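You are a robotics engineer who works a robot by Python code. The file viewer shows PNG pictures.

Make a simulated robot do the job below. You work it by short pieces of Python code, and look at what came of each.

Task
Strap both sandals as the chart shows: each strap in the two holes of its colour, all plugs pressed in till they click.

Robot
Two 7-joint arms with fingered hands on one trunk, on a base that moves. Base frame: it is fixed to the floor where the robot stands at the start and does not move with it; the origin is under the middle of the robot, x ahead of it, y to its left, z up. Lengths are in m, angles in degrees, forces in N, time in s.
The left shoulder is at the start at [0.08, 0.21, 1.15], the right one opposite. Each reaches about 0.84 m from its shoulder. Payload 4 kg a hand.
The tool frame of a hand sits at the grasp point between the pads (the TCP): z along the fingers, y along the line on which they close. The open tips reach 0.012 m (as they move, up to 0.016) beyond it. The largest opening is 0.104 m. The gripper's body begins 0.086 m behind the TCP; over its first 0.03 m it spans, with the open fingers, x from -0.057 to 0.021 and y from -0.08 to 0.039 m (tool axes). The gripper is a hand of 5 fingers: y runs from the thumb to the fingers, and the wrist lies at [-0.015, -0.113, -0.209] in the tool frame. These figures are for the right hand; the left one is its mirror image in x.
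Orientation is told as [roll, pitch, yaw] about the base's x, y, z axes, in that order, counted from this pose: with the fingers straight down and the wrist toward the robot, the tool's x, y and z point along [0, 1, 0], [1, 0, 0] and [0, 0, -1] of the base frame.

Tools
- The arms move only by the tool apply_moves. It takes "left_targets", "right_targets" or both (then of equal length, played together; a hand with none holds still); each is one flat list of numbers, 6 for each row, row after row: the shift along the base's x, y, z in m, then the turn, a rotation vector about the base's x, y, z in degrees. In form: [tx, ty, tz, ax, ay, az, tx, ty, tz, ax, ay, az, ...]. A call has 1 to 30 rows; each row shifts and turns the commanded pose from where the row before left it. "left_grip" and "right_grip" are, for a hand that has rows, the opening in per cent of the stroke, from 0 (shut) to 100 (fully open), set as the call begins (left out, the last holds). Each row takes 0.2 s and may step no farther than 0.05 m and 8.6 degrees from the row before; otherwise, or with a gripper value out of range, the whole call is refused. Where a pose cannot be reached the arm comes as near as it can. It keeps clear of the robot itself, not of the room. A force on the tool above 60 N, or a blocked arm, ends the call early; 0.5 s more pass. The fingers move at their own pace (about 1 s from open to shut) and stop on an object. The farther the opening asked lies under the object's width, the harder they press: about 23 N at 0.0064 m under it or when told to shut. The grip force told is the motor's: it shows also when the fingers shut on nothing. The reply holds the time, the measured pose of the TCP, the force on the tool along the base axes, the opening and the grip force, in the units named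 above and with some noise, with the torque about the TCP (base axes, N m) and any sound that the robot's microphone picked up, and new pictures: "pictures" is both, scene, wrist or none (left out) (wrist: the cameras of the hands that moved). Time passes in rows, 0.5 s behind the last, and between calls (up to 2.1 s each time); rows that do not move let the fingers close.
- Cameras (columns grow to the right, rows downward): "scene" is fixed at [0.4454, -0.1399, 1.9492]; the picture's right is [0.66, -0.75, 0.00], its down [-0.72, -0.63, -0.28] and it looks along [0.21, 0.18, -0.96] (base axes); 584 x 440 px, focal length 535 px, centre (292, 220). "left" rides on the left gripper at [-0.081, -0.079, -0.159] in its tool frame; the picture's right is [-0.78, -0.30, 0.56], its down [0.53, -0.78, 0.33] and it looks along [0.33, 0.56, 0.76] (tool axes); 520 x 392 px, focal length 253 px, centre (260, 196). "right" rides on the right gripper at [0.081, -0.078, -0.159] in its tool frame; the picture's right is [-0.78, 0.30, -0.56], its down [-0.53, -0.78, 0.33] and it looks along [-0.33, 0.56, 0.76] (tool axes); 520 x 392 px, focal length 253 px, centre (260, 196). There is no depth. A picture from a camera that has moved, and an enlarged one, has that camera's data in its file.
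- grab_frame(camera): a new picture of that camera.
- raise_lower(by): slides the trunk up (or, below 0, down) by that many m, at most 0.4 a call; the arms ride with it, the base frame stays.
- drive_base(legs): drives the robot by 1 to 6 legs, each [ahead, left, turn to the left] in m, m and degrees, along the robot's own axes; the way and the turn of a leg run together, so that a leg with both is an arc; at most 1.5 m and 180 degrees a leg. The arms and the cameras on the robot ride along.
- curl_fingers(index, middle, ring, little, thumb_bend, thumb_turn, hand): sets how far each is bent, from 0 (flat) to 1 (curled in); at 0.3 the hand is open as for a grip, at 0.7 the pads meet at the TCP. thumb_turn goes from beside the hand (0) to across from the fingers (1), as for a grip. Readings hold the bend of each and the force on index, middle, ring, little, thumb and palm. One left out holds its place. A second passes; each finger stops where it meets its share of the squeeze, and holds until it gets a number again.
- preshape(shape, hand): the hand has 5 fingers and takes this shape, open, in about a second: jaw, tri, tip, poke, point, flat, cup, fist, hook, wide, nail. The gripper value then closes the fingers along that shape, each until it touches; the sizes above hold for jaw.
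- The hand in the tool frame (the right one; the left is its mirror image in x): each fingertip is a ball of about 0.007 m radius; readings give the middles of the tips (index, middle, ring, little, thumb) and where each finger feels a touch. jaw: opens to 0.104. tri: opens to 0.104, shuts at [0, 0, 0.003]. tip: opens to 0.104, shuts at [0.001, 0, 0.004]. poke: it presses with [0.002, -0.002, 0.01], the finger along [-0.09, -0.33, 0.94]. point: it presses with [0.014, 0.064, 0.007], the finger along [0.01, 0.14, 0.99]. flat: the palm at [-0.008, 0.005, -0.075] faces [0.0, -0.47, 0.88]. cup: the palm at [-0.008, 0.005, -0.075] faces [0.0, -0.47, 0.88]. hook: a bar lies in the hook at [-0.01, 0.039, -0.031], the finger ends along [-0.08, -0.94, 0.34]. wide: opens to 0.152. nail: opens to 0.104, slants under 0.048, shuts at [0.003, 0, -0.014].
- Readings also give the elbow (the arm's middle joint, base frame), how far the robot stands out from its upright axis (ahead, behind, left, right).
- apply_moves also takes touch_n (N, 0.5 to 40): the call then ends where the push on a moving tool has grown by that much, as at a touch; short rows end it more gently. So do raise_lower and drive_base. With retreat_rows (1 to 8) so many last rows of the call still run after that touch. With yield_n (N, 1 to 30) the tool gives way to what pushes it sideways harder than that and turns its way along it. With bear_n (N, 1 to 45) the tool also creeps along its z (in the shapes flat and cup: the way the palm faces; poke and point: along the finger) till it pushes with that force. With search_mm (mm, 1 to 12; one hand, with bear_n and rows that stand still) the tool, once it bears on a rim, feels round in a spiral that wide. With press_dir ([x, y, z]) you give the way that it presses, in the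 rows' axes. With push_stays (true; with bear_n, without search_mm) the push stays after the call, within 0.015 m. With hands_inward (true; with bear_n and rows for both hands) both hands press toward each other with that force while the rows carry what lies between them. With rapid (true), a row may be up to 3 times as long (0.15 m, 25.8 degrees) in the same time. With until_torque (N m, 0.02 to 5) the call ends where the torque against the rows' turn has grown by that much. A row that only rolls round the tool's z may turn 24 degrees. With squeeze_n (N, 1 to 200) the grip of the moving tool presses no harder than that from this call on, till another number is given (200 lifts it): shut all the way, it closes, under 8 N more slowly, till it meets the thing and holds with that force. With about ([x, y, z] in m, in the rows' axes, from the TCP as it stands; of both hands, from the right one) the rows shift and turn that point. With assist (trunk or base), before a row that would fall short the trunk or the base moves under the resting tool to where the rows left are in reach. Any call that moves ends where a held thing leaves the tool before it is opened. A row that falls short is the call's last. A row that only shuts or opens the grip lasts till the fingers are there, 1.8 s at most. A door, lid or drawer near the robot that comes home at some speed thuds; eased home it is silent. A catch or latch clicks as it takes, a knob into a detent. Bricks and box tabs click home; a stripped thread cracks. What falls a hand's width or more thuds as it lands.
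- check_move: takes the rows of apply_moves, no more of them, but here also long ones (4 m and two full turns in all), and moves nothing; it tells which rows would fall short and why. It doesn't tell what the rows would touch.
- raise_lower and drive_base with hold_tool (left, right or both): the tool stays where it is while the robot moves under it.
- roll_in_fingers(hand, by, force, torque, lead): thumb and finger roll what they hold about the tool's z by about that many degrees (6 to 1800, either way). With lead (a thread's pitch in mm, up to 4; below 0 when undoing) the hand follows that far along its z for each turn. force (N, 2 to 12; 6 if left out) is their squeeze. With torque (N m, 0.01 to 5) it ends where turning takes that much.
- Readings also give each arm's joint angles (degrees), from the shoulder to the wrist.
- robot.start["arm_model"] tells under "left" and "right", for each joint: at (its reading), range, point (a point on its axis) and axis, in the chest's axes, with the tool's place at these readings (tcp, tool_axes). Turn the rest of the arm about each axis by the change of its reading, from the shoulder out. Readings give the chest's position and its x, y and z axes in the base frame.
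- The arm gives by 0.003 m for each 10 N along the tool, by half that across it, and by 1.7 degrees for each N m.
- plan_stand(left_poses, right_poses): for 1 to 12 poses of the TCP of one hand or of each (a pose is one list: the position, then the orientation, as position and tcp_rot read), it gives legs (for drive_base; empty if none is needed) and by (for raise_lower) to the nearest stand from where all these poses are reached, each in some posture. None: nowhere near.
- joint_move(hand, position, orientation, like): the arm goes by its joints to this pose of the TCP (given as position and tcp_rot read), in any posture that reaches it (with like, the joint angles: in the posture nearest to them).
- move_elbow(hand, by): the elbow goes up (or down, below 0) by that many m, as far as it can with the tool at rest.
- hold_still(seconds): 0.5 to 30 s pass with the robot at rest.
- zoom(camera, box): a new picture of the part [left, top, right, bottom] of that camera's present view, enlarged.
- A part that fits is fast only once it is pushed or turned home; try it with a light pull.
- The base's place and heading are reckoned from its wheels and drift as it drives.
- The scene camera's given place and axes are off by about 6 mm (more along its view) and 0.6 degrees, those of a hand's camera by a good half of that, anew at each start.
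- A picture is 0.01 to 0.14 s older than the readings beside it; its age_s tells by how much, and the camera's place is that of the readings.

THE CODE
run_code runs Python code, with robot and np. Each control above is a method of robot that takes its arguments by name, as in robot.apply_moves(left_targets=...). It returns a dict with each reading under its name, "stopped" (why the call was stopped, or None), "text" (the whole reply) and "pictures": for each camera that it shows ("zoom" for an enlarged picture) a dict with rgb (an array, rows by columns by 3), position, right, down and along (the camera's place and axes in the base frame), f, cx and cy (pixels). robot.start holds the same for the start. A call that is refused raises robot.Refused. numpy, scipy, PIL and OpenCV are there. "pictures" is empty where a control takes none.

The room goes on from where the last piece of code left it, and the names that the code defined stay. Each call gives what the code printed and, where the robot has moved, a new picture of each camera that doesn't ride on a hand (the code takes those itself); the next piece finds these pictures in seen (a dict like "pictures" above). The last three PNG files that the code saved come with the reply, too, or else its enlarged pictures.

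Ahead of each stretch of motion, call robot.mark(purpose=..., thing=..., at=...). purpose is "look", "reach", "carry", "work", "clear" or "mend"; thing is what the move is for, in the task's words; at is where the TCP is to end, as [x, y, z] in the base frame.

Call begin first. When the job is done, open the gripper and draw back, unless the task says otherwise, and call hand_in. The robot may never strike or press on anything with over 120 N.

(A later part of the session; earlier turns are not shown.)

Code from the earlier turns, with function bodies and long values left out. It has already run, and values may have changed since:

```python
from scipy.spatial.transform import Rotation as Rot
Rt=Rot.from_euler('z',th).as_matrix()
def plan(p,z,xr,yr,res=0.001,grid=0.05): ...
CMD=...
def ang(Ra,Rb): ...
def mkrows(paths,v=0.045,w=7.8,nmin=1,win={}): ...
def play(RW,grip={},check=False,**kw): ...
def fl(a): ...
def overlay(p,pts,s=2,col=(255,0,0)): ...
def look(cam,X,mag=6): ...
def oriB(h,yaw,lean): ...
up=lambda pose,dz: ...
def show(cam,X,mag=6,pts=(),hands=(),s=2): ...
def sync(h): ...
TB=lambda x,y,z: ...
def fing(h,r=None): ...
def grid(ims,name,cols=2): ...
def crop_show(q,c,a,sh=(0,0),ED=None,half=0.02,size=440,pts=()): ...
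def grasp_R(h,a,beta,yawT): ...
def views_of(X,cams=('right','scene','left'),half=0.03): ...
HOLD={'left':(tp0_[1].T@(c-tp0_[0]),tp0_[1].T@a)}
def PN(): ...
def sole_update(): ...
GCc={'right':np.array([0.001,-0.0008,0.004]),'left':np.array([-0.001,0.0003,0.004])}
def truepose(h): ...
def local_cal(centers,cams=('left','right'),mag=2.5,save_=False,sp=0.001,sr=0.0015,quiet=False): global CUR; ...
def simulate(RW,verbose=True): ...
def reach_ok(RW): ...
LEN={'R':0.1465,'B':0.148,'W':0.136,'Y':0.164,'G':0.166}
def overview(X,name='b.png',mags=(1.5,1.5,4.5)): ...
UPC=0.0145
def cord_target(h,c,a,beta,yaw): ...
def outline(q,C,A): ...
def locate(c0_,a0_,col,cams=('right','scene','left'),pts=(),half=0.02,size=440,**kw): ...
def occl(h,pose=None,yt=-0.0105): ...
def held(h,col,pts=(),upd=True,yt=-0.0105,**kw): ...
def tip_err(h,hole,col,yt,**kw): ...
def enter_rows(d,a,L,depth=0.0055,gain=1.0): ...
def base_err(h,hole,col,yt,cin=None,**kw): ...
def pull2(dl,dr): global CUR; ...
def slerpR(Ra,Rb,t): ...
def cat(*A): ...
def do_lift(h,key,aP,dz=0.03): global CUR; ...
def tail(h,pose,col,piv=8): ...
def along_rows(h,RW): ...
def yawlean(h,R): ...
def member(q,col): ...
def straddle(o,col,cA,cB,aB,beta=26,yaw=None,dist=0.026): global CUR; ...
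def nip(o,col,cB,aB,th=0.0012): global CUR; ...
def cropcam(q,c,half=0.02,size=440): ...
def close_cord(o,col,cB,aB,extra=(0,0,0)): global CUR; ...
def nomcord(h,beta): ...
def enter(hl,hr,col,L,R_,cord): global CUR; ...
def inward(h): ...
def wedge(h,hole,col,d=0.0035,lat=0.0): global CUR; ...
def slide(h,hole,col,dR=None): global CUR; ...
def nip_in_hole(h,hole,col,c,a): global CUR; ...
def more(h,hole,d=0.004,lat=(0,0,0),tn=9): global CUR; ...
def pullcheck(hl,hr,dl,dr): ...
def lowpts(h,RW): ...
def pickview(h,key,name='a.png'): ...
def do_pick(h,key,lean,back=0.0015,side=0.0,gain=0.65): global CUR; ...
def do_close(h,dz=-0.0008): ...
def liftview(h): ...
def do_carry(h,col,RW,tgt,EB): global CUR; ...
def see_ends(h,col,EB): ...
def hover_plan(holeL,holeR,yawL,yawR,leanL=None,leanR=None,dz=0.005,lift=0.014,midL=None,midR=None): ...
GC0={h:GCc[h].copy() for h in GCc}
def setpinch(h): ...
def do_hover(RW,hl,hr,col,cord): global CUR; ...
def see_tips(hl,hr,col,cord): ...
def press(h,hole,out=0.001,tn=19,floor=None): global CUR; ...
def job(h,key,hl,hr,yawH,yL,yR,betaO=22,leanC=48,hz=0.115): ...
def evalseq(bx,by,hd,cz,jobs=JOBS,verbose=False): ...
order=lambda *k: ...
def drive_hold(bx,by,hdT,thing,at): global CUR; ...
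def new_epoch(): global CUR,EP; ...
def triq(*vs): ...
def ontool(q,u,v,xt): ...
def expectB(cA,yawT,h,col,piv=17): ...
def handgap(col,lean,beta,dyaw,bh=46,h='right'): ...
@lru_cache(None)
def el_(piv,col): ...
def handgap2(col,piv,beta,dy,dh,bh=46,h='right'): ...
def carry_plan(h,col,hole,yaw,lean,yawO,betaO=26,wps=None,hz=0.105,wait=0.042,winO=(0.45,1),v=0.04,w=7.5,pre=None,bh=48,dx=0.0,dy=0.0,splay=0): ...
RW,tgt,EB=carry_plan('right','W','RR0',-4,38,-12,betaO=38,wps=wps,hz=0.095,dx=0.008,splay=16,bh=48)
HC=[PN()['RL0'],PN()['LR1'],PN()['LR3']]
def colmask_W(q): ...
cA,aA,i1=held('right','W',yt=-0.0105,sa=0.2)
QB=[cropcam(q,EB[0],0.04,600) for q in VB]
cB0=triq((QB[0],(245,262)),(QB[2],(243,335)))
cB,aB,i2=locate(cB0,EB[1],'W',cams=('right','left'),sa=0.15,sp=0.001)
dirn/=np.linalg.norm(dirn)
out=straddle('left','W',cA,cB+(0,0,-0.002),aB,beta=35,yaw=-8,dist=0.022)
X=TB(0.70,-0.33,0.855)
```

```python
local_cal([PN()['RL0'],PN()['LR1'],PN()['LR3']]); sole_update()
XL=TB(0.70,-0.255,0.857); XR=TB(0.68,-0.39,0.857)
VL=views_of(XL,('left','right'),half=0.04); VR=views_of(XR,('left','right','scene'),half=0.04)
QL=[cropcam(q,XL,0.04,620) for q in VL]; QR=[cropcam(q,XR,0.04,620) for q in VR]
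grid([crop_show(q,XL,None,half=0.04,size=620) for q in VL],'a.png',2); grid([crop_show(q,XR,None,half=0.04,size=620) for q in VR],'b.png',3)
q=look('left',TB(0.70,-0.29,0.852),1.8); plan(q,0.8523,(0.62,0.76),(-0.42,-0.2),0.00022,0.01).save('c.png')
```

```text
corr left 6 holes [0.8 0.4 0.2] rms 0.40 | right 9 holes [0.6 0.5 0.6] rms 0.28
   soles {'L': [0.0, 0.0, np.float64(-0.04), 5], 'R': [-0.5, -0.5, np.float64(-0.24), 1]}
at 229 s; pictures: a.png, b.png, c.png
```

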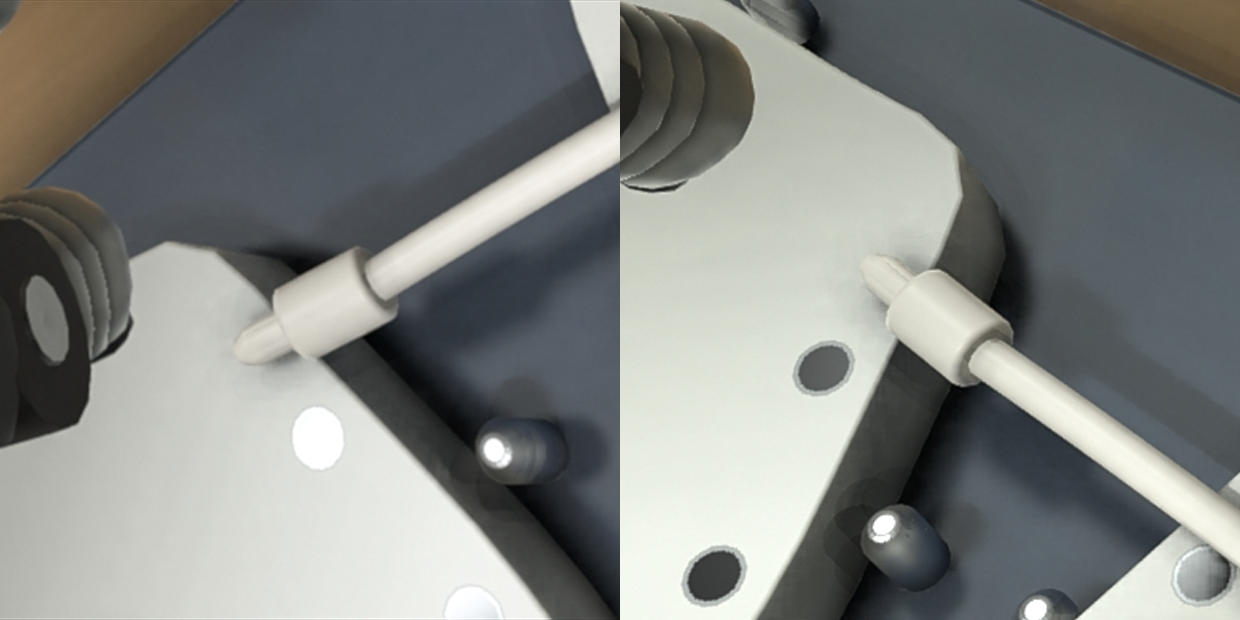

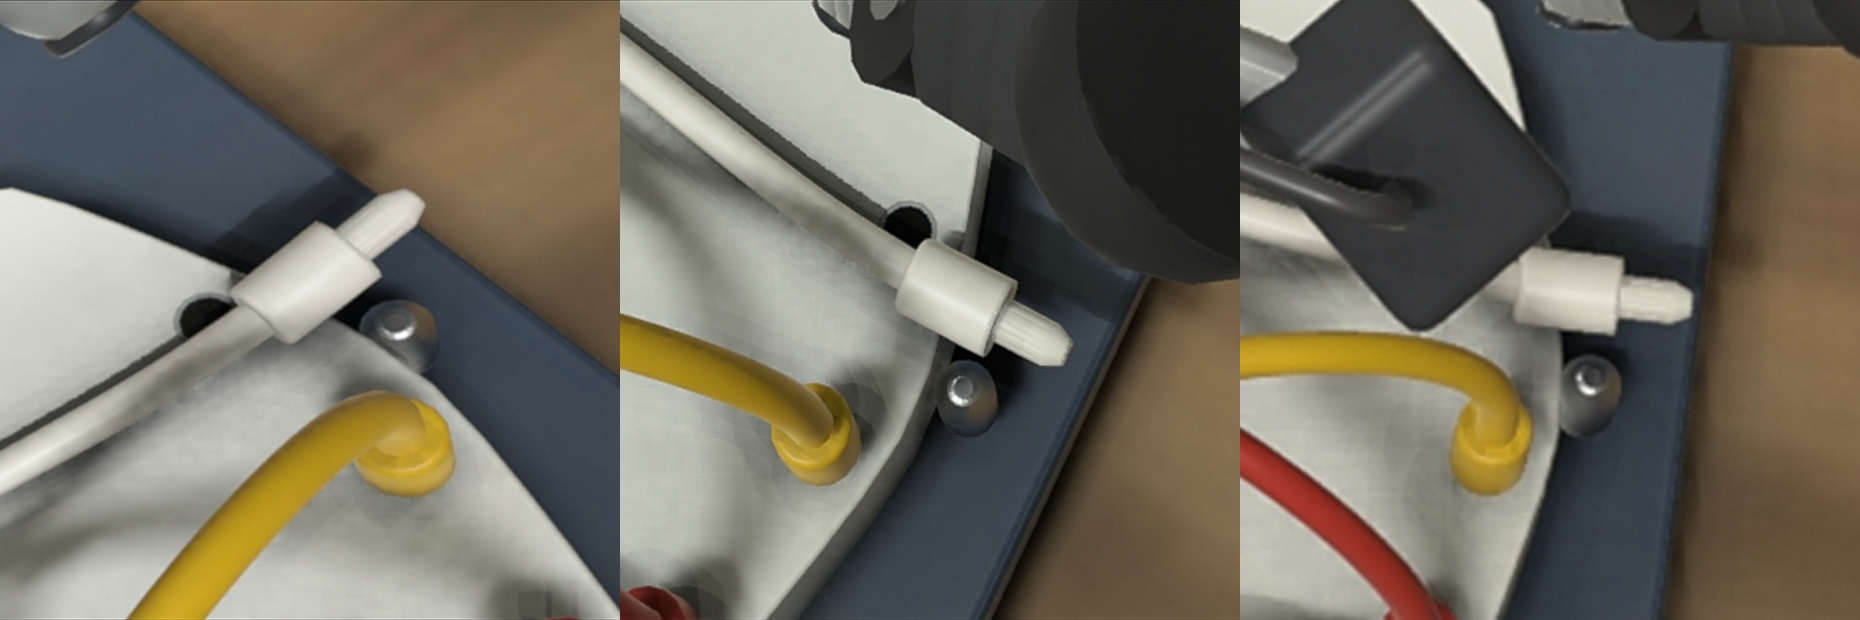

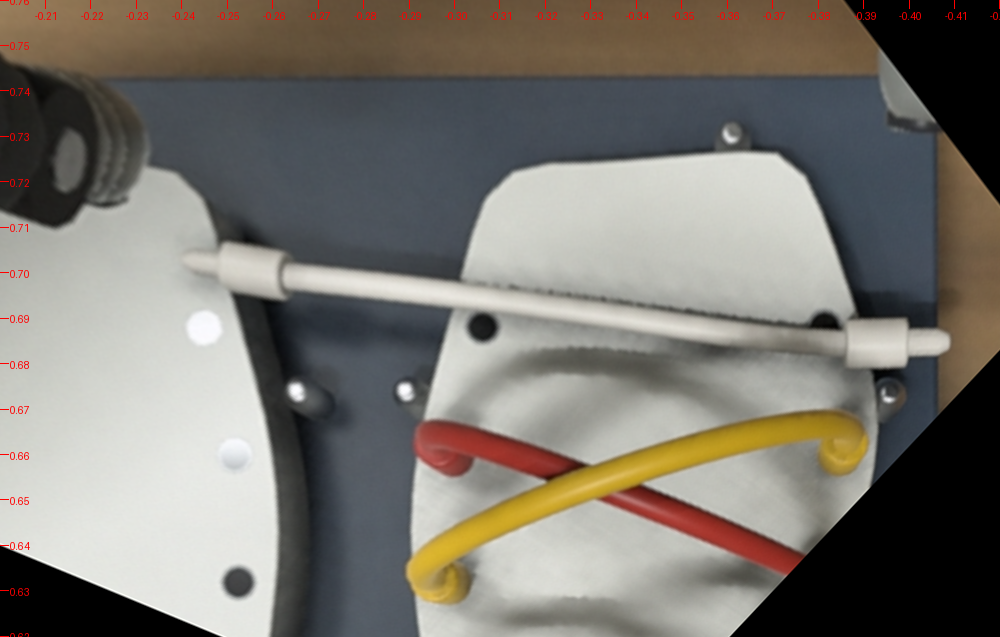

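```python
c0_=triq((QL[0],(335,302)),(QL[1],(328,326))); a0=TB(0.1,1,-0.03)
cW,aW,ims=locate(c0_,a0/np.linalg.norm(a0),'W',cams=('left','right'),sp=0.001,sa=0.08); grid(ims,'a.png',2)
ARCH={}
def arch(hl,hr,hgt):
    N=PN(); t=np.linspace(0,np.pi,25); m=(N[hl]+N[hr])/2; d=(N[hl]-N[hr])/2
    c=np.array([m+d*np.sign(np.cos(x))*abs(np.cos(x))**0.85+(0,0,0.016+(hgt-0.016)*np.sin(x)**0.85) for x in np.clip(t,1e-6,np.pi-1e-6)])
    return [(x,0.0027) for x in c]+[(N[k]+(0,0,z),0.005) for k in (hl,hr) for z in (0.004,0.01)]
HG={'W':0.052,'R':0.056,'Y':0.066,'B':0.060,'G':0.071}
for k,(a_,b_) in dict(RR=('RL1','RR2'),RY=('RL2','RR1'),RB=('RL3','RR4'),RG=('RL4','RR3')).items(): ARCH[k]=(a_,b_,HG[k[1]])
def fine(h,p,R,op=0.0):
    s=1 if h=='right' else -1
    ch=[[((1,8+op,4.5),7),((2,18+op*.75,-12),7.5),((3.5,29+op*.4,-33),8.5),((6,28,-72),10)],
        [((0,-9-op,3.4),7),((0,-20-op*.75,-17),9),((-2,-33-op*.4,-42),13),((-6,-36,-72),22),((-12,-40,-112),30)],
        [((-9.4,-1.6,-59),7),((-10,3.5,-38),7.5),((-11,26,-40),8.5),((-11,28,-75),10)],
        [((-25,-5.4,-65),7),((-26,0,-45),7.5),((-28,22,-45),8.5),((-28,26,-78),10)],
        [((-37,-6.4,-70),7),((-39,-1,-54),7),((-43,17,-55),8),((-44,20,-84),10),((-36,-15,-112),22)],
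        [((20,-85,-160),15),((85,-84,-167),24)],[((-15,-70,-155),42),((-15,-113,-209),60)]]
    out=[]
    for k,c in enumerate(ch):
        for (a,ra),(b,rb) in zip(c[:-1],c[1:]):
            for t in np.linspace(0,1,5): v=(np.array(a)*(1-t)+np.array(b)*t)*(s,1,1)/1000; out.append((p+R@v,(ra*(1-t)+rb*t)/1000,k))
    return out
PART=['index','thumb','middle','ring','little','camera','wrist']
def clear(h,pose,op=0.0,skip=()):
    F=fine(h,*pose,op); X=np.array([f[0] for f in F]); r_=np.array([f[1] for f in F]); res=[]
    for k,v in ARCH.items():
        if k in skip: continue
        A=arch(*v); D=np.linalg.norm(X[:,None]-np.array([a[0] for a in A]),axis=2)-r_[:,None]-np.array([a[1] for a in A]); i=np.unravel_index(D.argmin(),D.shape)[0]
        res.append((round(D.min()*1000,1),k,PART[F[i][2]]))
    lo=(X[:,2]-r_); i=lo[5:].argmin()+5
    return sorted(res)[:2],'low %.3f %s at %s'%(lo[i],PART[F[i][2]],(Rt.T@X[i]).round(3))
def cordpick(h,c,a,beta,pitch):
    a=a/np.linalg.norm(a); aT=Rt.T@a; yaw=np.degrees(np.arctan2(aT[1],aT[0]))+(90 if h=='right' else -90)
    R=grasp_R(h,a,beta,yaw); R=Rot.from_rotvec(a*np.radians(pitch)*(1 if h=='left' else -1)).as_matrix()@R
    return (c-UPC*a-R@GCc[h],R)
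for beta,pitch in ((40,0),(40,15),(40,25),(46,15),(46,22),(52,15)):
    gp=cordpick('left',cW,aW,beta,pitch); print(beta,pitch,np.round(yawlean('left',gp[1])),clear('left',gp,5.5))
```

```text
resid px [-1.2 -0.4  0.2  1.3]
 plug [ 0.6996 -0.2576  0.8547] axisT [ 0.172  0.982 -0.083] tilt from down 85.3 score 32
40 0 [-10. -45.  -0.] ([(np.float64(-14.2), 'RR', 'thumb'), (np.float64(-13.2), 'RY', 'thumb')], 'low 0.850 thumb at [ 0.683 -0.269  0.857]')
40 15 [-26. -43.  21.] ([(np.float64(-3.9), 'RR', 'thumb'), (np.float64(2.9), 'RY', 'thumb')], 'low 0.853 index at [ 0.718 -0.288  0.861]')
40 25 [-35. -40.  33.] ([(np.float64(3.9), 'RR', 'thumb'), (np.float64(13.8), 'RY', 'thumb')], 'low 0.849 index at [ 0.718 -0.289  0.856]')
46 15 [-23. -38.  19.] ([(np.float64(1.3), 'RR', 'thumb'), (np.float64(9.9), 'RY', 'thumb')], 'low 0.854 thumb at [ 0.683 -0.269  0.861]')
46 22 [-29. -36.  27.] ([(np.float64(6.4), 'RR', 'thumb'), (np.float64(17.5), 'RY', 'thumb')], 'low 0.851 index at [ 0.719 -0.287  0.859]')
52 15 [-21. -32.  18.] ([(np.float64(6.5), 'RR', 'thumb'), (np.float64(16.4), 'RY', 'thumb')], 'low 0.854 thumb at [ 0.683 -0.269  0.861]')
at 229 s; pictures: a.png
```

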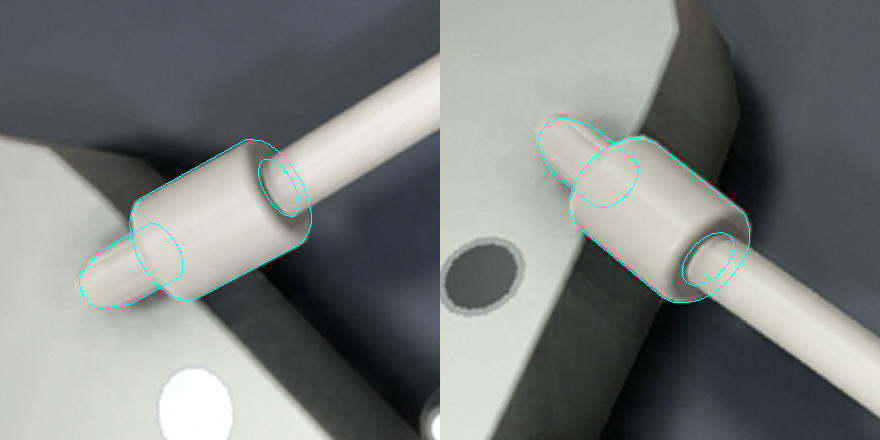

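```python
for h in CMD: CMD[h]=list(truepose(h))
gp=cordpick('left',cW,aW,46,22); hovL=up(gp,0.016)
rw=(TB(0.70,-0.55,1.0),oriB('right',5,38))
RW=mkrows({'left':[(hovL[0]+(0,0,0.03),slerpR(CMD['left'][1],gp[1],0.85)),hovL],'right':[rw]},win={'right':(0,0.6),'left':(0.1,1)},v=0.04,w=6.5)
g=simulate(RW); ok=reach_ok(RW); print(g,ok,[clear('left',p_,6)[0][0][0] for p_ in along_rows('left',RW)])
if g>0.012 and ok:
    robot.mark(purpose='mend',thing='white strap that fell on the soles',at=fl(gp[0]))
    r=play(RW,{'left':13,'right':16}); CUR={}; local_cal(HC); fing('left')
    c,a,ims=locate(cW,aW,'W',cams=('left','right'),sp=0.001,sa=0.05)
    tp,tR=truepose('left'); print((Rt.T@(tp-gp[0])*1000).round(1),ang(tR,gp[1]))
    grid(ims,'a.png',2); overview(cW,mags=(2.5,2.5,5))
```

```text
sim left 10 rows q [-10, 77, -79, 40, 38, -94, 24] err 0.0000 margin 19 elbow [ 0.48 -0.12  1.09] gaps: table 0.092 post 0.387 shelf 0.354
  sim right 10 rows q [47, 81, -73, 58, 110, -63, 3] err 0.0000 margin 43 elbow [ 0.3  -0.72  1.1 ] gaps: table 0.195 post 0.025 shelf 0.056
  arm-arm gap min 0.044 at row 0, end 0.101
0.04392787783350244 True [np.float64(53.8), np.float64(52.6), np.float64(50.0), np.float64(46.9), np.float64(44.1), np.float64(41.4), np.float64(38.4), np.float64(33.6), np.float64(22.0), np.float64(15.7)]
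t 231.9 stopped: None {}
  left T [ 0.6971 -0.276   0.8764] err mm [-0.7 -2.2  0.9] deg 0.3 F [-0.7  0.4  0.1] w 0.0132 gf 0.0 elbow [ 0.48 -0.12  1.08] q [-9, 77, -78, 42, 37, -96, 24]
  right T [ 0.7021 -0.5506  0.9982] err mm [ 2.1 -0.6 -1.8] deg 0.3 F [-0.1  0.6  0.4] w 0.0158 gf 0.0 elbow [ 0.3  -0.73  1.1 ] q [47, 81, -73, 58, 110, -63, 3]
  | left joints allow a turn about the tool's z of: [60.0, -50.0] | right joints allow a turn about the tool's z of: [110.0, -50.0] | stops so far: 1
   corr left 9 holes [ 0.6 -0.8  0.3] rms 0.42 | right 3 holes [ 0.4 -0.2 -0.2] rms 0.29
   idx [-1.6 14.5  3.6] thumb [ -0.2 -13.9   3.1] forces [0.0, 0.0, 0.0, 0.0, 0.1, 0.1] []
 plug [ 0.6999 -0.2574  0.8543] axisT [ 0.179  0.98  -0.081] tilt from down 85.4 score -8
[-0.4 -0.6 16.6] 0.19295406372289625
at 232 s; pictures: scene, a.png, b.png
```

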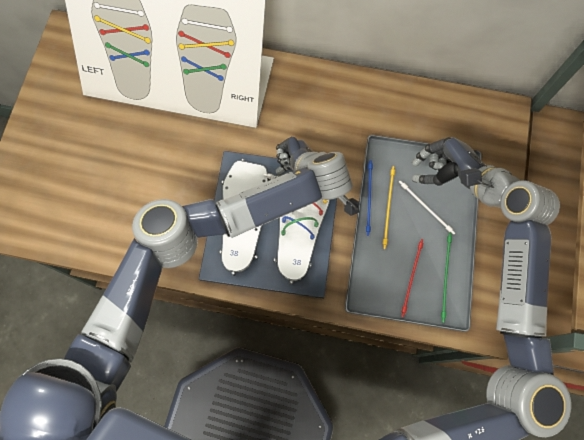

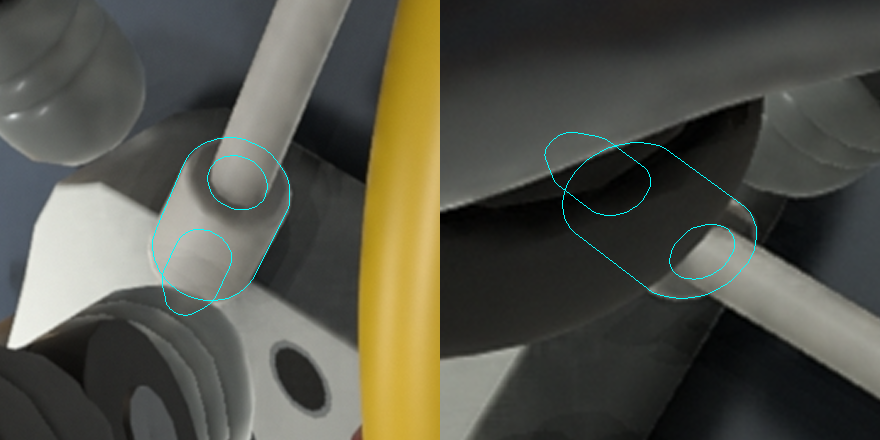

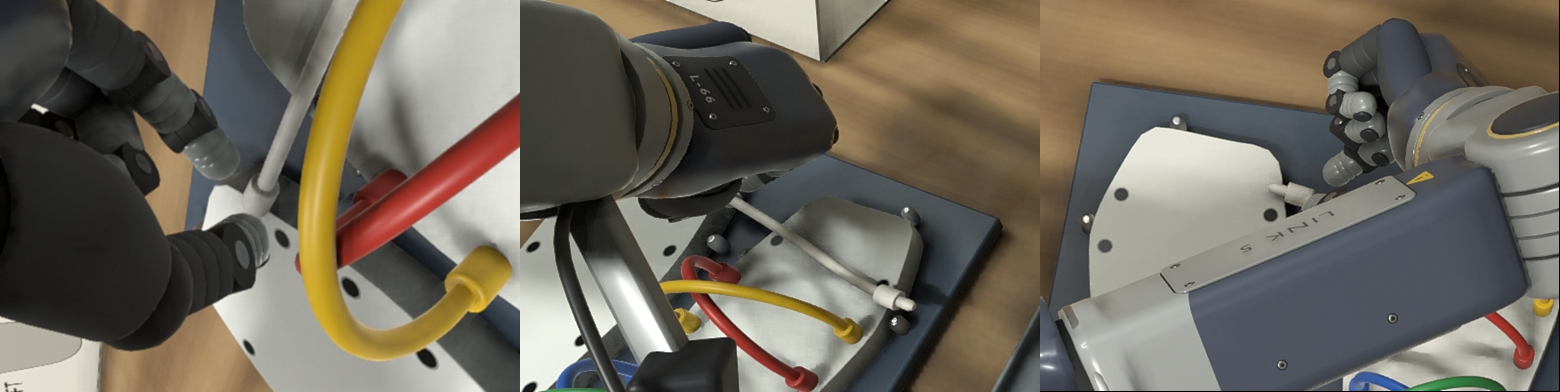

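```python
d=gp[0]-tp+(0,0,-0.0005)
r=play({'left':np.array([np.r_[d*0.4,0,0,0],np.r_[d*0.35,0,0,0],np.r_[d*0.25,0,0,0]])},touch_n=2.5); CUR={}; local_cal(HC); fing('left')
c,a,ims=locate(cW,aW,'W',cams=('left',),sp=0.0007,sa=0.04,occ=occl('left',None,-0.014),size=600)
tp,tR=truepose('left'); e=cW-UPC*aW-(tp+tR@GCc['left']); print((Rt.T@e*1000).round(1),(tR.T@e*1000).round(1))
q,im=show('left',cW-UPC*aW,5,[cW-UPC*aW,tp+tR@GCc['left']],hands=['left'],s=1.5)
grid(ims+[im],'a.png',2)
```

```text
t 233.8 stopped: None {}
  left T [ 0.6981 -0.2747  0.8582] err mm [-0.1 -1.6 -0.2] deg 0.3 F [ 0.4  0.3 -0.1] w 0.0132 gf 0.0 elbow [ 0.48 -0.12  1.07] q [-9, 76, -78, 41, 36, -94, 25]
  | left joints allow a turn about the tool's z of: [50.0, -50.0] | stops so far: 1
   corr left 4 holes [-0.7  0.1 -0.3] rms 0.29 | right 2 holes [ 0.4 -0.2 -0.2] rms 0.31
   idx [-1.6 14.5  3.6] thumb [ -0.2 -13.9   3.1] forces [0.1, 0.0, 0.0, 0.0, 0.0, 0.0] []
 plug [ 0.6996 -0.2575  0.8548] axisT [ 0.182  0.98  -0.078] tilt from down 85.5 score -1
[ 0.  -0.2  0.8] [ 0.3 -0.2 -0.7]
at 234 s; pictures: scene, a.png
```

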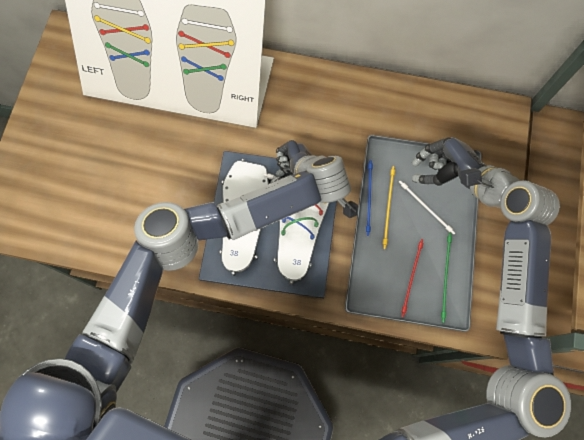

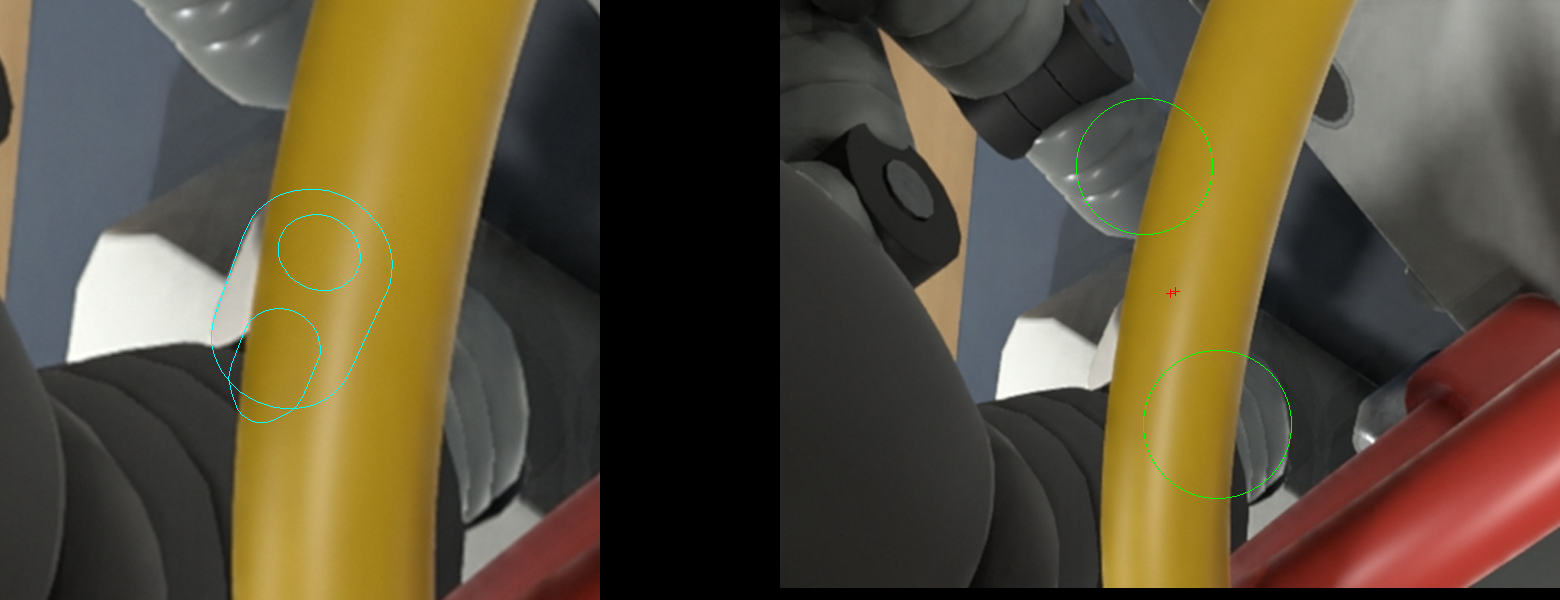

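```python
r=play({'left':np.array([[0,0,0.0003,0,0,0],np.zeros(6),np.zeros(6)])},{'left':0},squeeze_n=6); CUR={}; fing('left')
f=np.array(r['left_fingertips']); gap=f[0,1]-f[4,1]; print(gap)
if 0.0145<gap<0.0185:
    setpinch('left'); nomcord('left',46)
    robot.mark(purpose='carry',thing='white strap',at=fl(tp+(0,0,0.03)))
    r=play({'left':np.array([[0,0,0.006,0,0,0],[0,0,0.012,0,0,0],[0,0,0.012,0,0,0]])}); CUR={}; fing('left'); sync('left')
    c,a,ims=held('left','W',yt=-0.009,upd=False,cams=('left','right','scene'))
    grid(ims,'a.png',3); overview(cW,mags=(1.8,1.8,5))
```

```text
t 235.2 stopped: None {}
  left T [ 0.6987 -0.2749  0.8594] err mm [ 0.5 -1.8  0.7] deg 0.3 F [-0.6 -1.1  1.2] w 0.0001 gf 6.2 elbow [ 0.48 -0.12  1.07] q [-9, 76, -78, 41, 36, -94, 25]
  | left joints allow a turn about the tool's z of: [50.0, -50.0] | stops so far: 1
   idx [-1.3  6.7  5.1] thumb [-0.4 -8.9  3.7] forces [0.1, 0.0, 0.0, 0.0, 0.0, 0.0] []
0.0156
   pinch y left 0.1
t 236.3 stopped: None {}
  left T [ 0.6985 -0.2734  0.8899] err mm [ 0.3 -0.3  1.2] deg 0.3 F [0.  0.2 1.4] w 0.0001 gf 5.9 elbow [ 0.48 -0.12  1.09] q [-8, 78, -78, 43, 38, -97, 24]
  | left joints allow a turn about the tool's z of: [60.0, -50.0] | stops so far: 1
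   idx [-1.3  5.3  5.1] thumb [-0.6 -9.6  4. ] forces [0.0, 0.0, 0.0, 0.0, 0.1, 0.1] []
 plug [ 0.6974 -0.2551  0.8851] axisT [ 0.284  0.939 -0.192] tilt from down 78.9 score -6
   in tool [10.  -2.  15.4] [0.672 0.15  0.725] beta 43
at 236 s; pictures: scene, a.png, b.png
```

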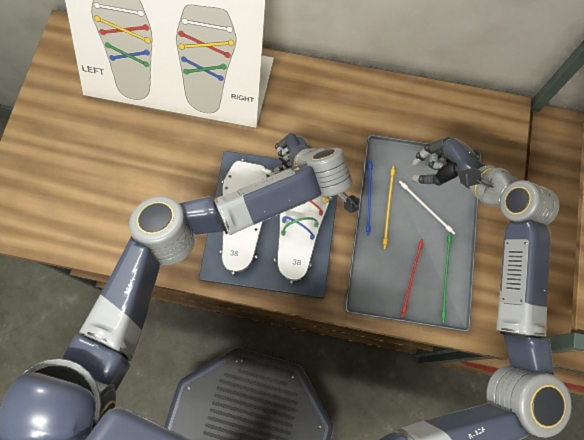

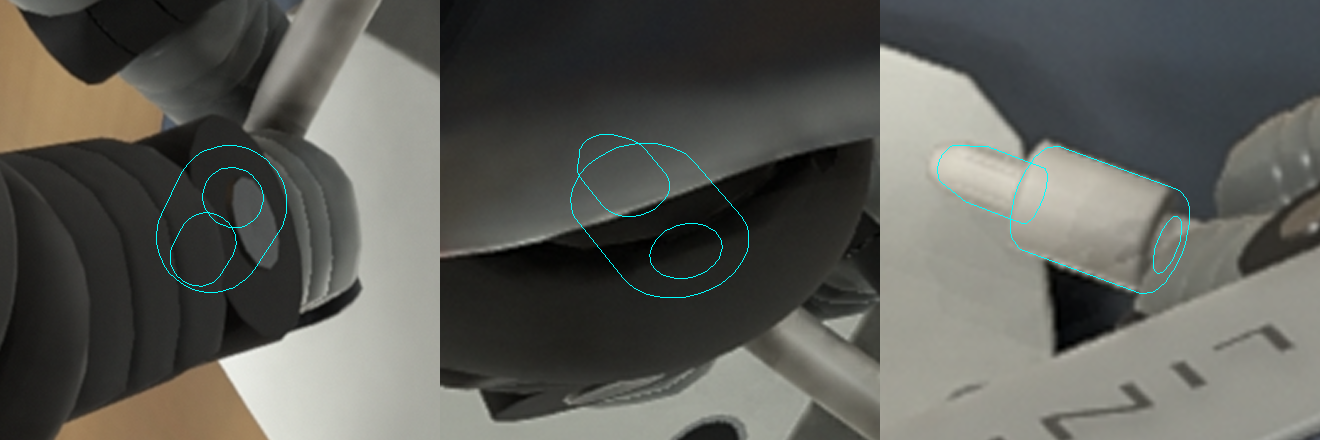

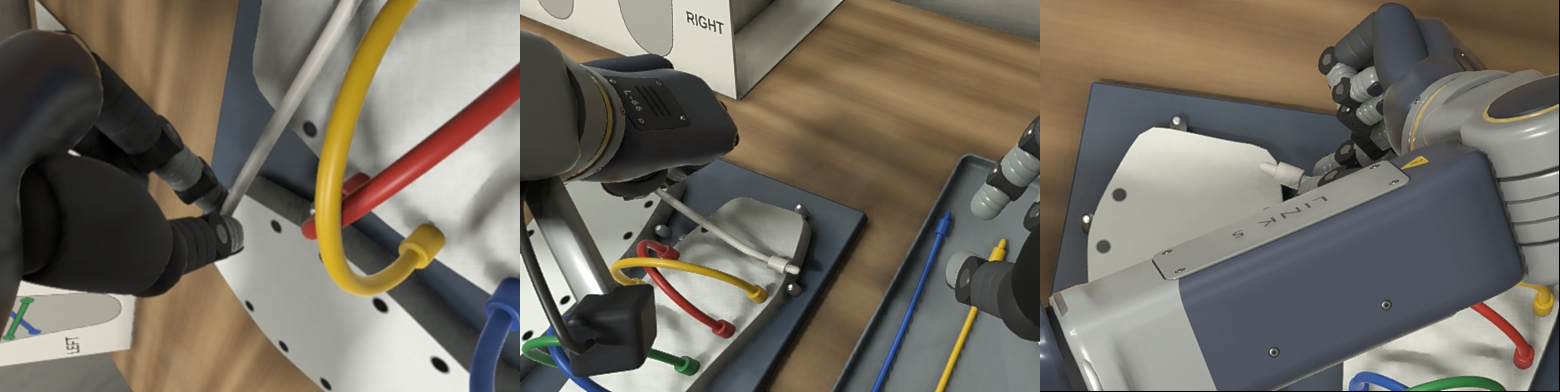

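```python
LEN['Wc']=0.1285
def pressed(h,hole,yaw,lean,hz=0.0195):
    R=oriB(h,yaw,lean); return (PN()[hole]+(0,0,hz)-R@GC0[h],R)
for b in (26,32,38,44):
    print(b,[ (y,clear('right',pressed('right','LR0',y,b))) for y in (0,)],clear('right',pressed('right','LR0',-12,b))[0])
for piv in (5,15,25,35):
    print('piv',piv,'free end',np.round(el_(piv,'Wc'),3))
    for beta in (26,32,38):
        print('    b',beta,' | '.join('o%d h%d: %3.0f(%d,%d)'%(dy,dh,1000*handgap2('Wc',piv,beta,dy,dh,46,'left')[0],*handgap2('Wc',piv,beta,dy,dh,46,'left')[1:]) for dy,dh in ((0,0),(0,20),(20,20),(0,30),(20,30),(0,40),(20,40))))
```

```text
26 [(0, ([(np.float64(18.2), 'RY', 'thumb'), (np.float64(21.3), 'RR', 'thumb')], 'low 0.865 thumb at [ 0.68  -0.246  0.872]'))] [(np.float64(11.0), 'RR', 'little'), (np.float64(20.2), 'RY', 'little')]
32 [(0, ([(np.float64(10.1), 'RY', 'thumb'), (np.float64(13.7), 'RR', 'thumb')], 'low 0.865 thumb at [ 0.68  -0.246  0.872]'))] [(np.float64(7.2), 'RR', 'little'), (np.float64(9.8), 'RY', 'little')]
38 [(0, ([(np.float64(1.7), 'RY', 'thumb'), (np.float64(6.1), 'RR', 'thumb')], 'low 0.865 thumb at [ 0.68  -0.246  0.872]'))] [(np.float64(-1.4), 'RY', 'little'), (np.float64(3.5), 'RR', 'little')]
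44 [(0, ([(np.float64(-7.3), 'RY', 'thumb'), (np.float64(-2.1), 'RR', 'thumb')], 'low 0.865 thumb at [ 0.68  -0.246  0.872]'))] [(np.float64(-12.4), 'RY', 'little'), (np.float64(-1.7), 'RR', 'little')]
piv 5 free end [ 9.8000e-02 -0.0000e+00  4.9762e+01  3.4000e-02]
    b 26 o0 h0: -16(8,7) | o0 h20:  11(7,7) | o20 h20:   3(7,7) | o0 h30:  23(7,7) | o20 h30:  17(7,7) | o0 h40:  32(2,2) | o20 h40:  24(2,2)
    b 32 o0 h0: -15(8,7) | o0 h20:   5(7,7) | o20 h20:   1(7,7) | o0 h30:  19(7,7) | o20 h30:  16(7,7) | o0 h40:  34(7,7) | o20 h40:  30(7,7)
    b 38 o0 h0: -20(7,7) | o0 h20:   7(7,7) | o20 h20:   8(7,7) | o0 h30:  22(7,7) | o20 h30:  21(7,7) | o0 h40:  37(7,7) | o20 h40:  35(7,7)
piv 15 free end [ 1.0000e-01 -1.3000e-02  4.4409e+01  2.8000e-02]
    b 26 o0 h0: -28(7,6) | o0 h20:   6(7,6) | o20 h20:   4(7,7) | o0 h30:  22(7,6) | o20 h30:  17(7,7) | o0 h40:  28(2,2) | o20 h40:  19(2,2)
    b 32 o0 h0: -19(8,7) | o0 h20:   7(7,7) | o20 h20:  -3(7,7) | o0 h30:  19(7,7) | o20 h30:  11(7,7) | o0 h40:  34(7,7) | o20 h40:  26(7,7)
    b 38 o0 h0: -19(7,7) | o0 h20:   3(7,7) | o20 h20:  -1(7,7) | o0 h30:  18(7,7) | o20 h30:  13(7,7) | o0 h40:  33(7,7) | o20 h40:  27(7,7)
piv 25 free end [ 1.0000e-01 -2.6000e-02  3.9842e+01  2.3000e-02]
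    b 26 o0 h0: -43(7,6) | o0 h20:  -8(7,6) | o20 h20:  -6(7,6) | o0 h30:   9(7,6) | o20 h30:   7(7,6) | o0 h40:  24(2,2) | o20 h40:  14(2,2)
    b 32 o0 h0: -24(7,6) | o0 h20:   9(7,6) | o20 h20:  -4(7,7) | o0 h30:  23(7,7) | o20 h30:   9(7,7) | o0 h40:  32(2,2) | o20 h40:  22(2,2)
    b 38 o0 h0: -20(8,7) | o0 h20:   3(7,7) | o20 h20:  -9(7,7) | o0 h30:  16(7,7) | o20 h30:   5(7,7) | o0 h40:  31(7,7) | o20 h40:  19(7,7)
piv 35 free end [ 9.9000e-02 -3.7000e-02  3.5835e+01  1.8000e-02]
    b 26 o0 h0: -57(7,6) | o0 h20: -21(7,6) | o20 h20: -25(7,6) | o0 h30:  -2(7,6) | o20 h30: -12(7,6) | o0 h40:  15(7,6) | o20 h40:   2(7,6)
    b 32 o0 h0: -40(7,6) | o0 h20:  -6(7,6) | o20 h20:  -5(7,6) | o0 h30:  11(7,6) | o20 h30:   6(7,6) | o0 h40:  27(2,2) | o20 h40:  16(2,2)
    b 38 o0 h0: -21(8,7) | o0 h20:   7(7,7) | o20 h20: -13(7,7) | o0 h30:  19(7,7) | o20 h30:  -0(7,7) | o0 h40:  32(7,7) | o20 h40:  14(7,7)
at 236 s; pictures: none, as the robot has not moved
```

```python
setpinch('left'); nomcord('left',45); Hsave=HOLD['left']; at=Hsave[1]; HOLD['left']=(GCc['left']+0.007*at,at)
for h in CMD: sync(h)
R0_=CMD['left'][1]
Rf=oriB('left',0,27); aA=Rf@at; Rf=Rot.from_rotvec(aA*np.radians(33)).as_matrix()@Rf; print(yawlean('left',R0_),yawlean('left',Rf))
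wps=[(TB(0.70,-0.285,0.945),slerpR(R0_,Rf,0.18)),(TB(0.70,-0.25,0.985),slerpR(R0_,Rf,0.55))]
RW,tgt,EB=carry_plan('left','Wc','LL0',0,27,0,betaO=30,wps=wps,hz=0.09,dx=0.008,splay=33,bh=45,winO=(0.35,1),v=0.035,w=6.5)
HOLD['left']=Hsave
print([clear('right',p_,7)[0][0][0] for p_ in along_rows('right',RW)])
```

```text
pinch y left -0.9
(np.float64(-28.43442674838177), np.float64(-35.46038596166954), np.float64(27.153656962195853)) (np.float64(-26.204359660218348), np.float64(29.29079055485983), np.float64(11.126451095365562))
    0 tcp [ 0.698 -0.275  0.898] yaw/lean [-28. -34.  27.] free tip [ 0.679 -0.346  0.789]
    2 tcp [ 0.7   -0.282  0.94 ] yaw/lean [-27. -24.  24.] free tip [ 0.674 -0.359  0.837]
    4 tcp [ 0.7   -0.27   0.962] yaw/lean [-25. -14.  21.] free tip [ 0.666 -0.353  0.868]
    6 tcp [ 0.7   -0.254  0.979] yaw/lean [-25.  -3.  19.] free tip [ 0.658 -0.341  0.896]
    8 tcp [ 0.7   -0.23   0.977] yaw/lean [-25.   7.  16.] free tip [ 0.65  -0.32   0.905]
    10 tcp [ 0.699 -0.201  0.965] yaw/lean [-25.  18.  14.] free tip [ 0.643 -0.293  0.905]
    12 tcp [ 0.699 -0.175  0.954] yaw/lean [-26.  27.  12.] free tip [ 0.639 -0.268  0.906]
    13 tcp [ 0.699 -0.17   0.952] yaw/lean [-26.  29.  11.] free tip [ 0.638 -0.264  0.906]
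   other [ 0.697 -0.302  0.948] [ -0. -13.   0.] B [ 0.696 -0.27   0.925] axisT [-0.    -0.682 -0.732] tilt from down 43.0
  sim left 14 rows q [31, 65, -43, 61, 72, -88, 3] err 0.0000 margin 18 elbow [0.43 0.06 1.01] gaps: table 0.115 post 0.390 shelf 0.357
  sim right 14 rows q [-1, 100, -107, 65, 67, -71, 62] err 0.0000 margin 24 elbow [ 0.44 -0.52  1.22] gaps: table 0.170 post 0.025 shelf 0.056
  arm-arm gap min 0.034 at row 13, end 0.034
   gap 0.034 True hand gap at grasp 0.028
[np.float64(188.4), np.float64(188.4), np.float64(188.4), np.float64(188.4), np.float64(187.9), np.float64(175.3), np.float64(149.0), np.float64(118.3), np.float64(89.2), np.float64(63.6), np.float64(45.1), np.float64(38.6), np.float64(41.0), np.float64(41.2)]
at 236 s; pictures: scene
```

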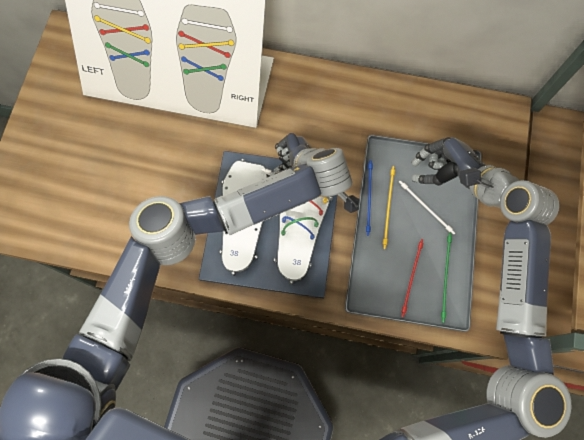

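```python
HC=[PN()['RL0'],PN()['LR1'],PN()['LL1'],PN()['LR3']]
robot.mark(purpose='carry',thing='white strap',at=fl(tgt[0]))
r=play(RW,{'right':16}); CUR={}; fing('left'); local_cal(HC)
cA,aA,i1=held('left','W',yt=-0.009,sa=0.15,upd=False)
VB=views_of(EB[0],half=0.04); QB=[cropcam(q,EB[0],0.04,600) for q in VB]
grid(i1,'a.png',3); grid([crop_show(q,EB[0],EB[1],half=0.04,size=600) for q in VB],'c.png',3); overview((cA+EB[0])/2)
```

```text
t 240.4 stopped: None {}
  left T [ 0.6968 -0.1702  0.9514] err mm [-1.8 -0.1 -0.4] deg 0.2 F [ 0.   0.6 -0.2] w 0.0001 gf 5.9 elbow [0.43 0.07 1.01] q [32, 64, -43, 63, 72, -89, 3]
  right T [ 0.6943 -0.3019  0.9485] err mm [-2.4 -0.1  0.6] deg 0.6 F [-0.2 -0.5  0.2] w 0.0158 gf 0.1 elbow [ 0.43 -0.53  1.21] q [0, 100, -104, 67, 65, -73, 63]
  | left joints allow a turn about the tool's z of: [60.0, -110.0] | right joints allow a turn about the tool's z of: [70.0, -100.0] | stops so far: 1
   idx [-1.3  5.3  5.1] thumb [-0.6 -9.6  4. ] forces [0.0, 0.0, 0.0, 0.0, 0.1, 0.0] []
   corr left 10 holes [ 0.  -0.8 -0.1] rms 0.86 | right 6 holes [ 0.1 -0.6  0.4] rms 0.90
 plug [ 0.6942 -0.1674  0.9344] axisT [-0.073  0.175 -0.982] tilt from down 10.9 score 6
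   in tool [ 8.6 -1.6 14.7] [0.588 0.013 0.809] beta 36
at 240 s; pictures: scene, a.png, c.png, b.png
```

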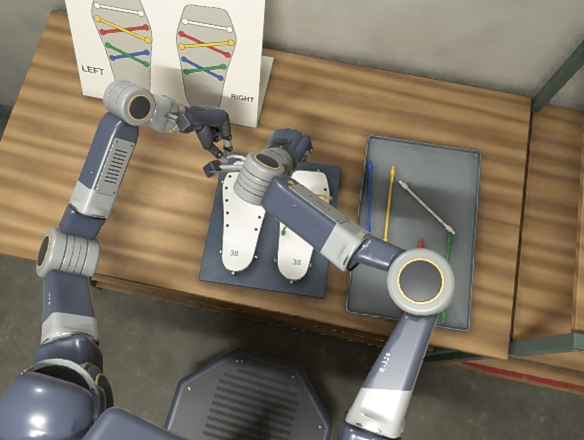

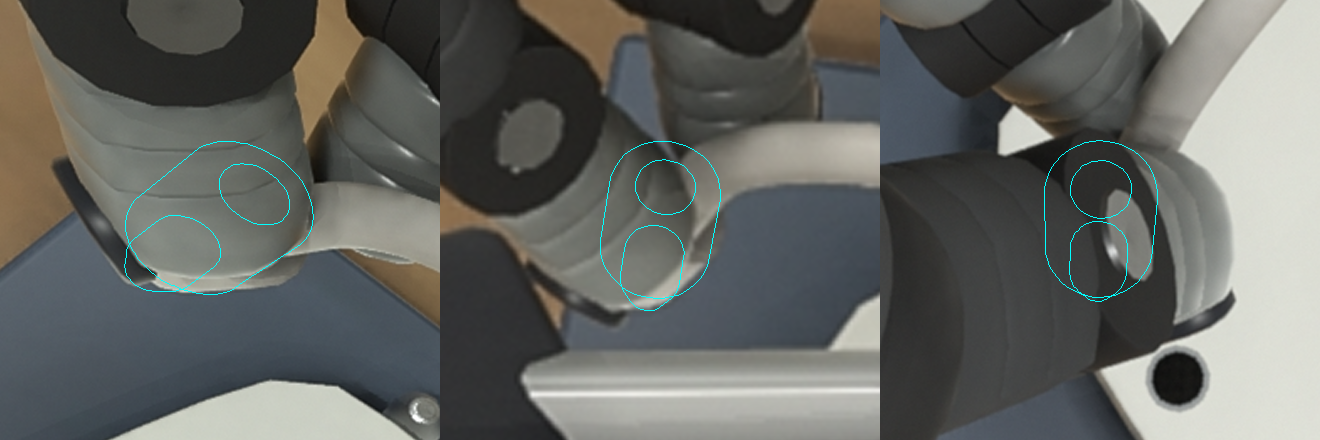

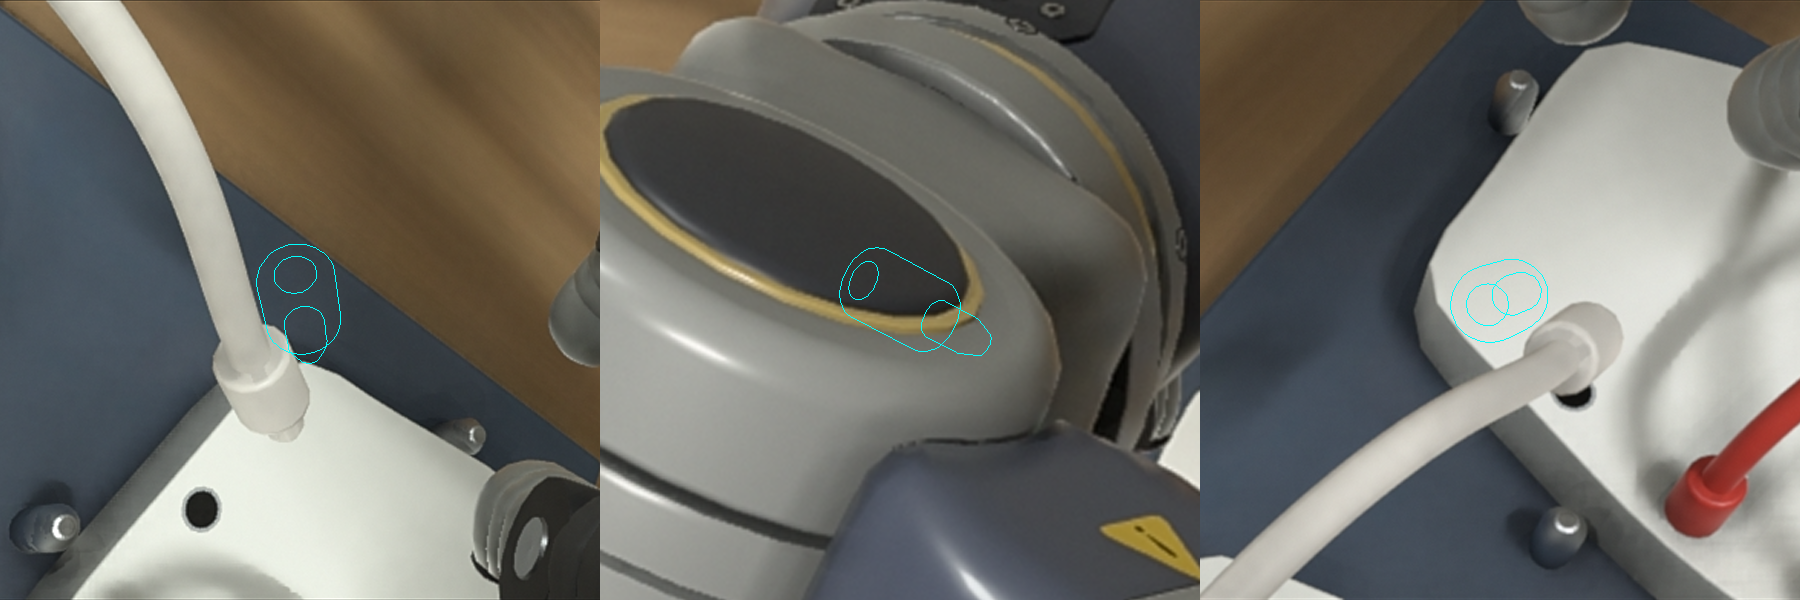

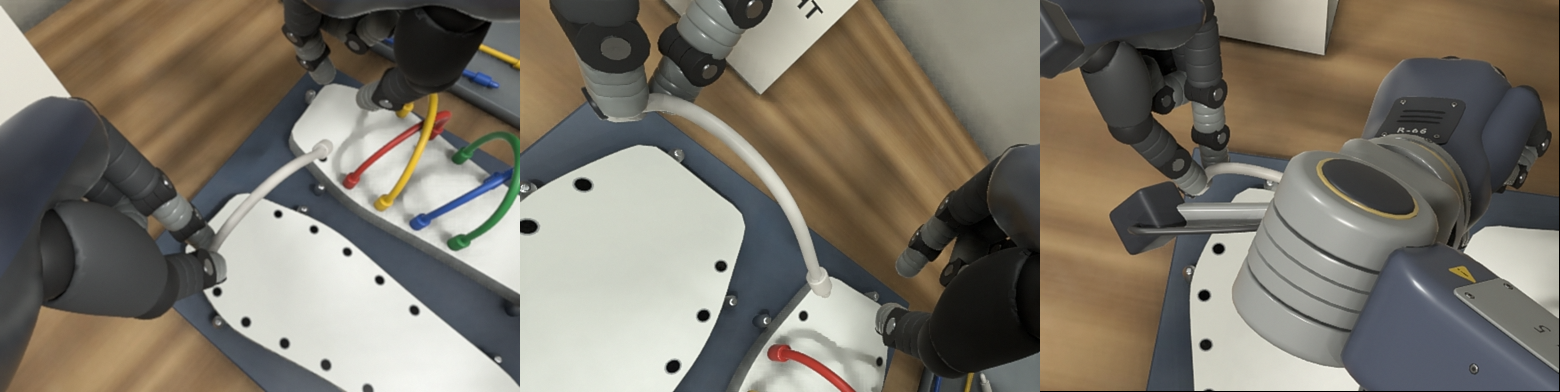

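```python
cB0=triq((QB[0],(261,382)),(QB[2],(373,348))); print((Rt.T@cB0).round(4))
cB,aB,i2=locate(cB0,EB[1],'W',cams=('right','left'),sa=0.15,sp=0.001); grid(i2,'a.png',2)
for h in CMD: CMD[h]=list(truepose(h))
dirn=cB-cA; dirn[2]=0; dirn/=np.linalg.norm(dirn); print((Rt.T@dirn).round(2))
for beta,yaw in ((30,0),(27,0),(30,-8),(33,5)):
    gp=cord_target('right',cB,aB,beta,yaw); RW=mkrows({'right':[(gp[0]+dirn*0.022+(0,0,0.004),gp[1]),gp]},v=0.016,w=5); print(beta,yaw,clear('right',gp,7)); simulate(RW)
```

```text
resid px [ 0.4  0.1 -0.1  0.4]
[ 0.6849 -0.2715  0.9216]
 plug [ 0.6849 -0.2715  0.9219] axisT [ 0.003 -0.777 -0.63 ] tilt from down 51.0 score 19
[-0.09 -1.    0.  ]
30 0 ([(np.float64(50.4), 'RR', 'thumb'), (np.float64(55.2), 'RY', 'thumb')], 'low 0.925 thumb at [ 0.67  -0.261  0.932]')
  sim right 4 rows q [-12, 97, -108, 58, 64, -79, 62] err 0.0000 margin 25 elbow [ 0.44 -0.46  1.2 ] gaps: table 0.150 post 0.226 shelf 0.257
  arm-arm gap min 0.017 at row 3, end 0.017
27 0 ([(np.float64(50.5), 'RR', 'thumb'), (np.float64(55.2), 'RY', 'thumb')], 'low 0.925 thumb at [ 0.67  -0.261  0.932]')
  sim right 5 rows q [-15, 97, -110, 56, 63, -80, 61] err 0.0000 margin 25 elbow [ 0.44 -0.45  1.2 ] gaps: table 0.147 post 0.224 shelf 0.254
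  arm-arm gap min 0.012 at row 4, end 0.012
30 -8 ([(np.float64(50.4), 'RR', 'thumb'), (np.float64(55.4), 'RY', 'thumb')], 'low 0.924 thumb at [ 0.67  -0.26   0.931]')
  sim right 4 rows q [-13, 97, -110, 59, 61, -80, 69] err 0.0000 margin 25 elbow [ 0.44 -0.46  1.2 ] gaps: table 0.142 post 0.226 shelf 0.257
  arm-arm gap min 0.023 at row 3, end 0.023
33 5 ([(np.float64(50.4), 'RR', 'thumb'), (np.float64(55.0), 'RY', 'thumb')], 'low 0.926 thumb at [ 0.67  -0.262  0.933]')
  sim right 4 rows q [-10, 97, -106, 58, 66, -76, 59] err 0.0000 margin 25 elbow [ 0.44 -0.48  1.2 ] gaps: table 0.158 post 0.223 shelf 0.253
  arm-arm gap min 0.020 at row 3, end 0.020
at 240 s; pictures: a.png
```

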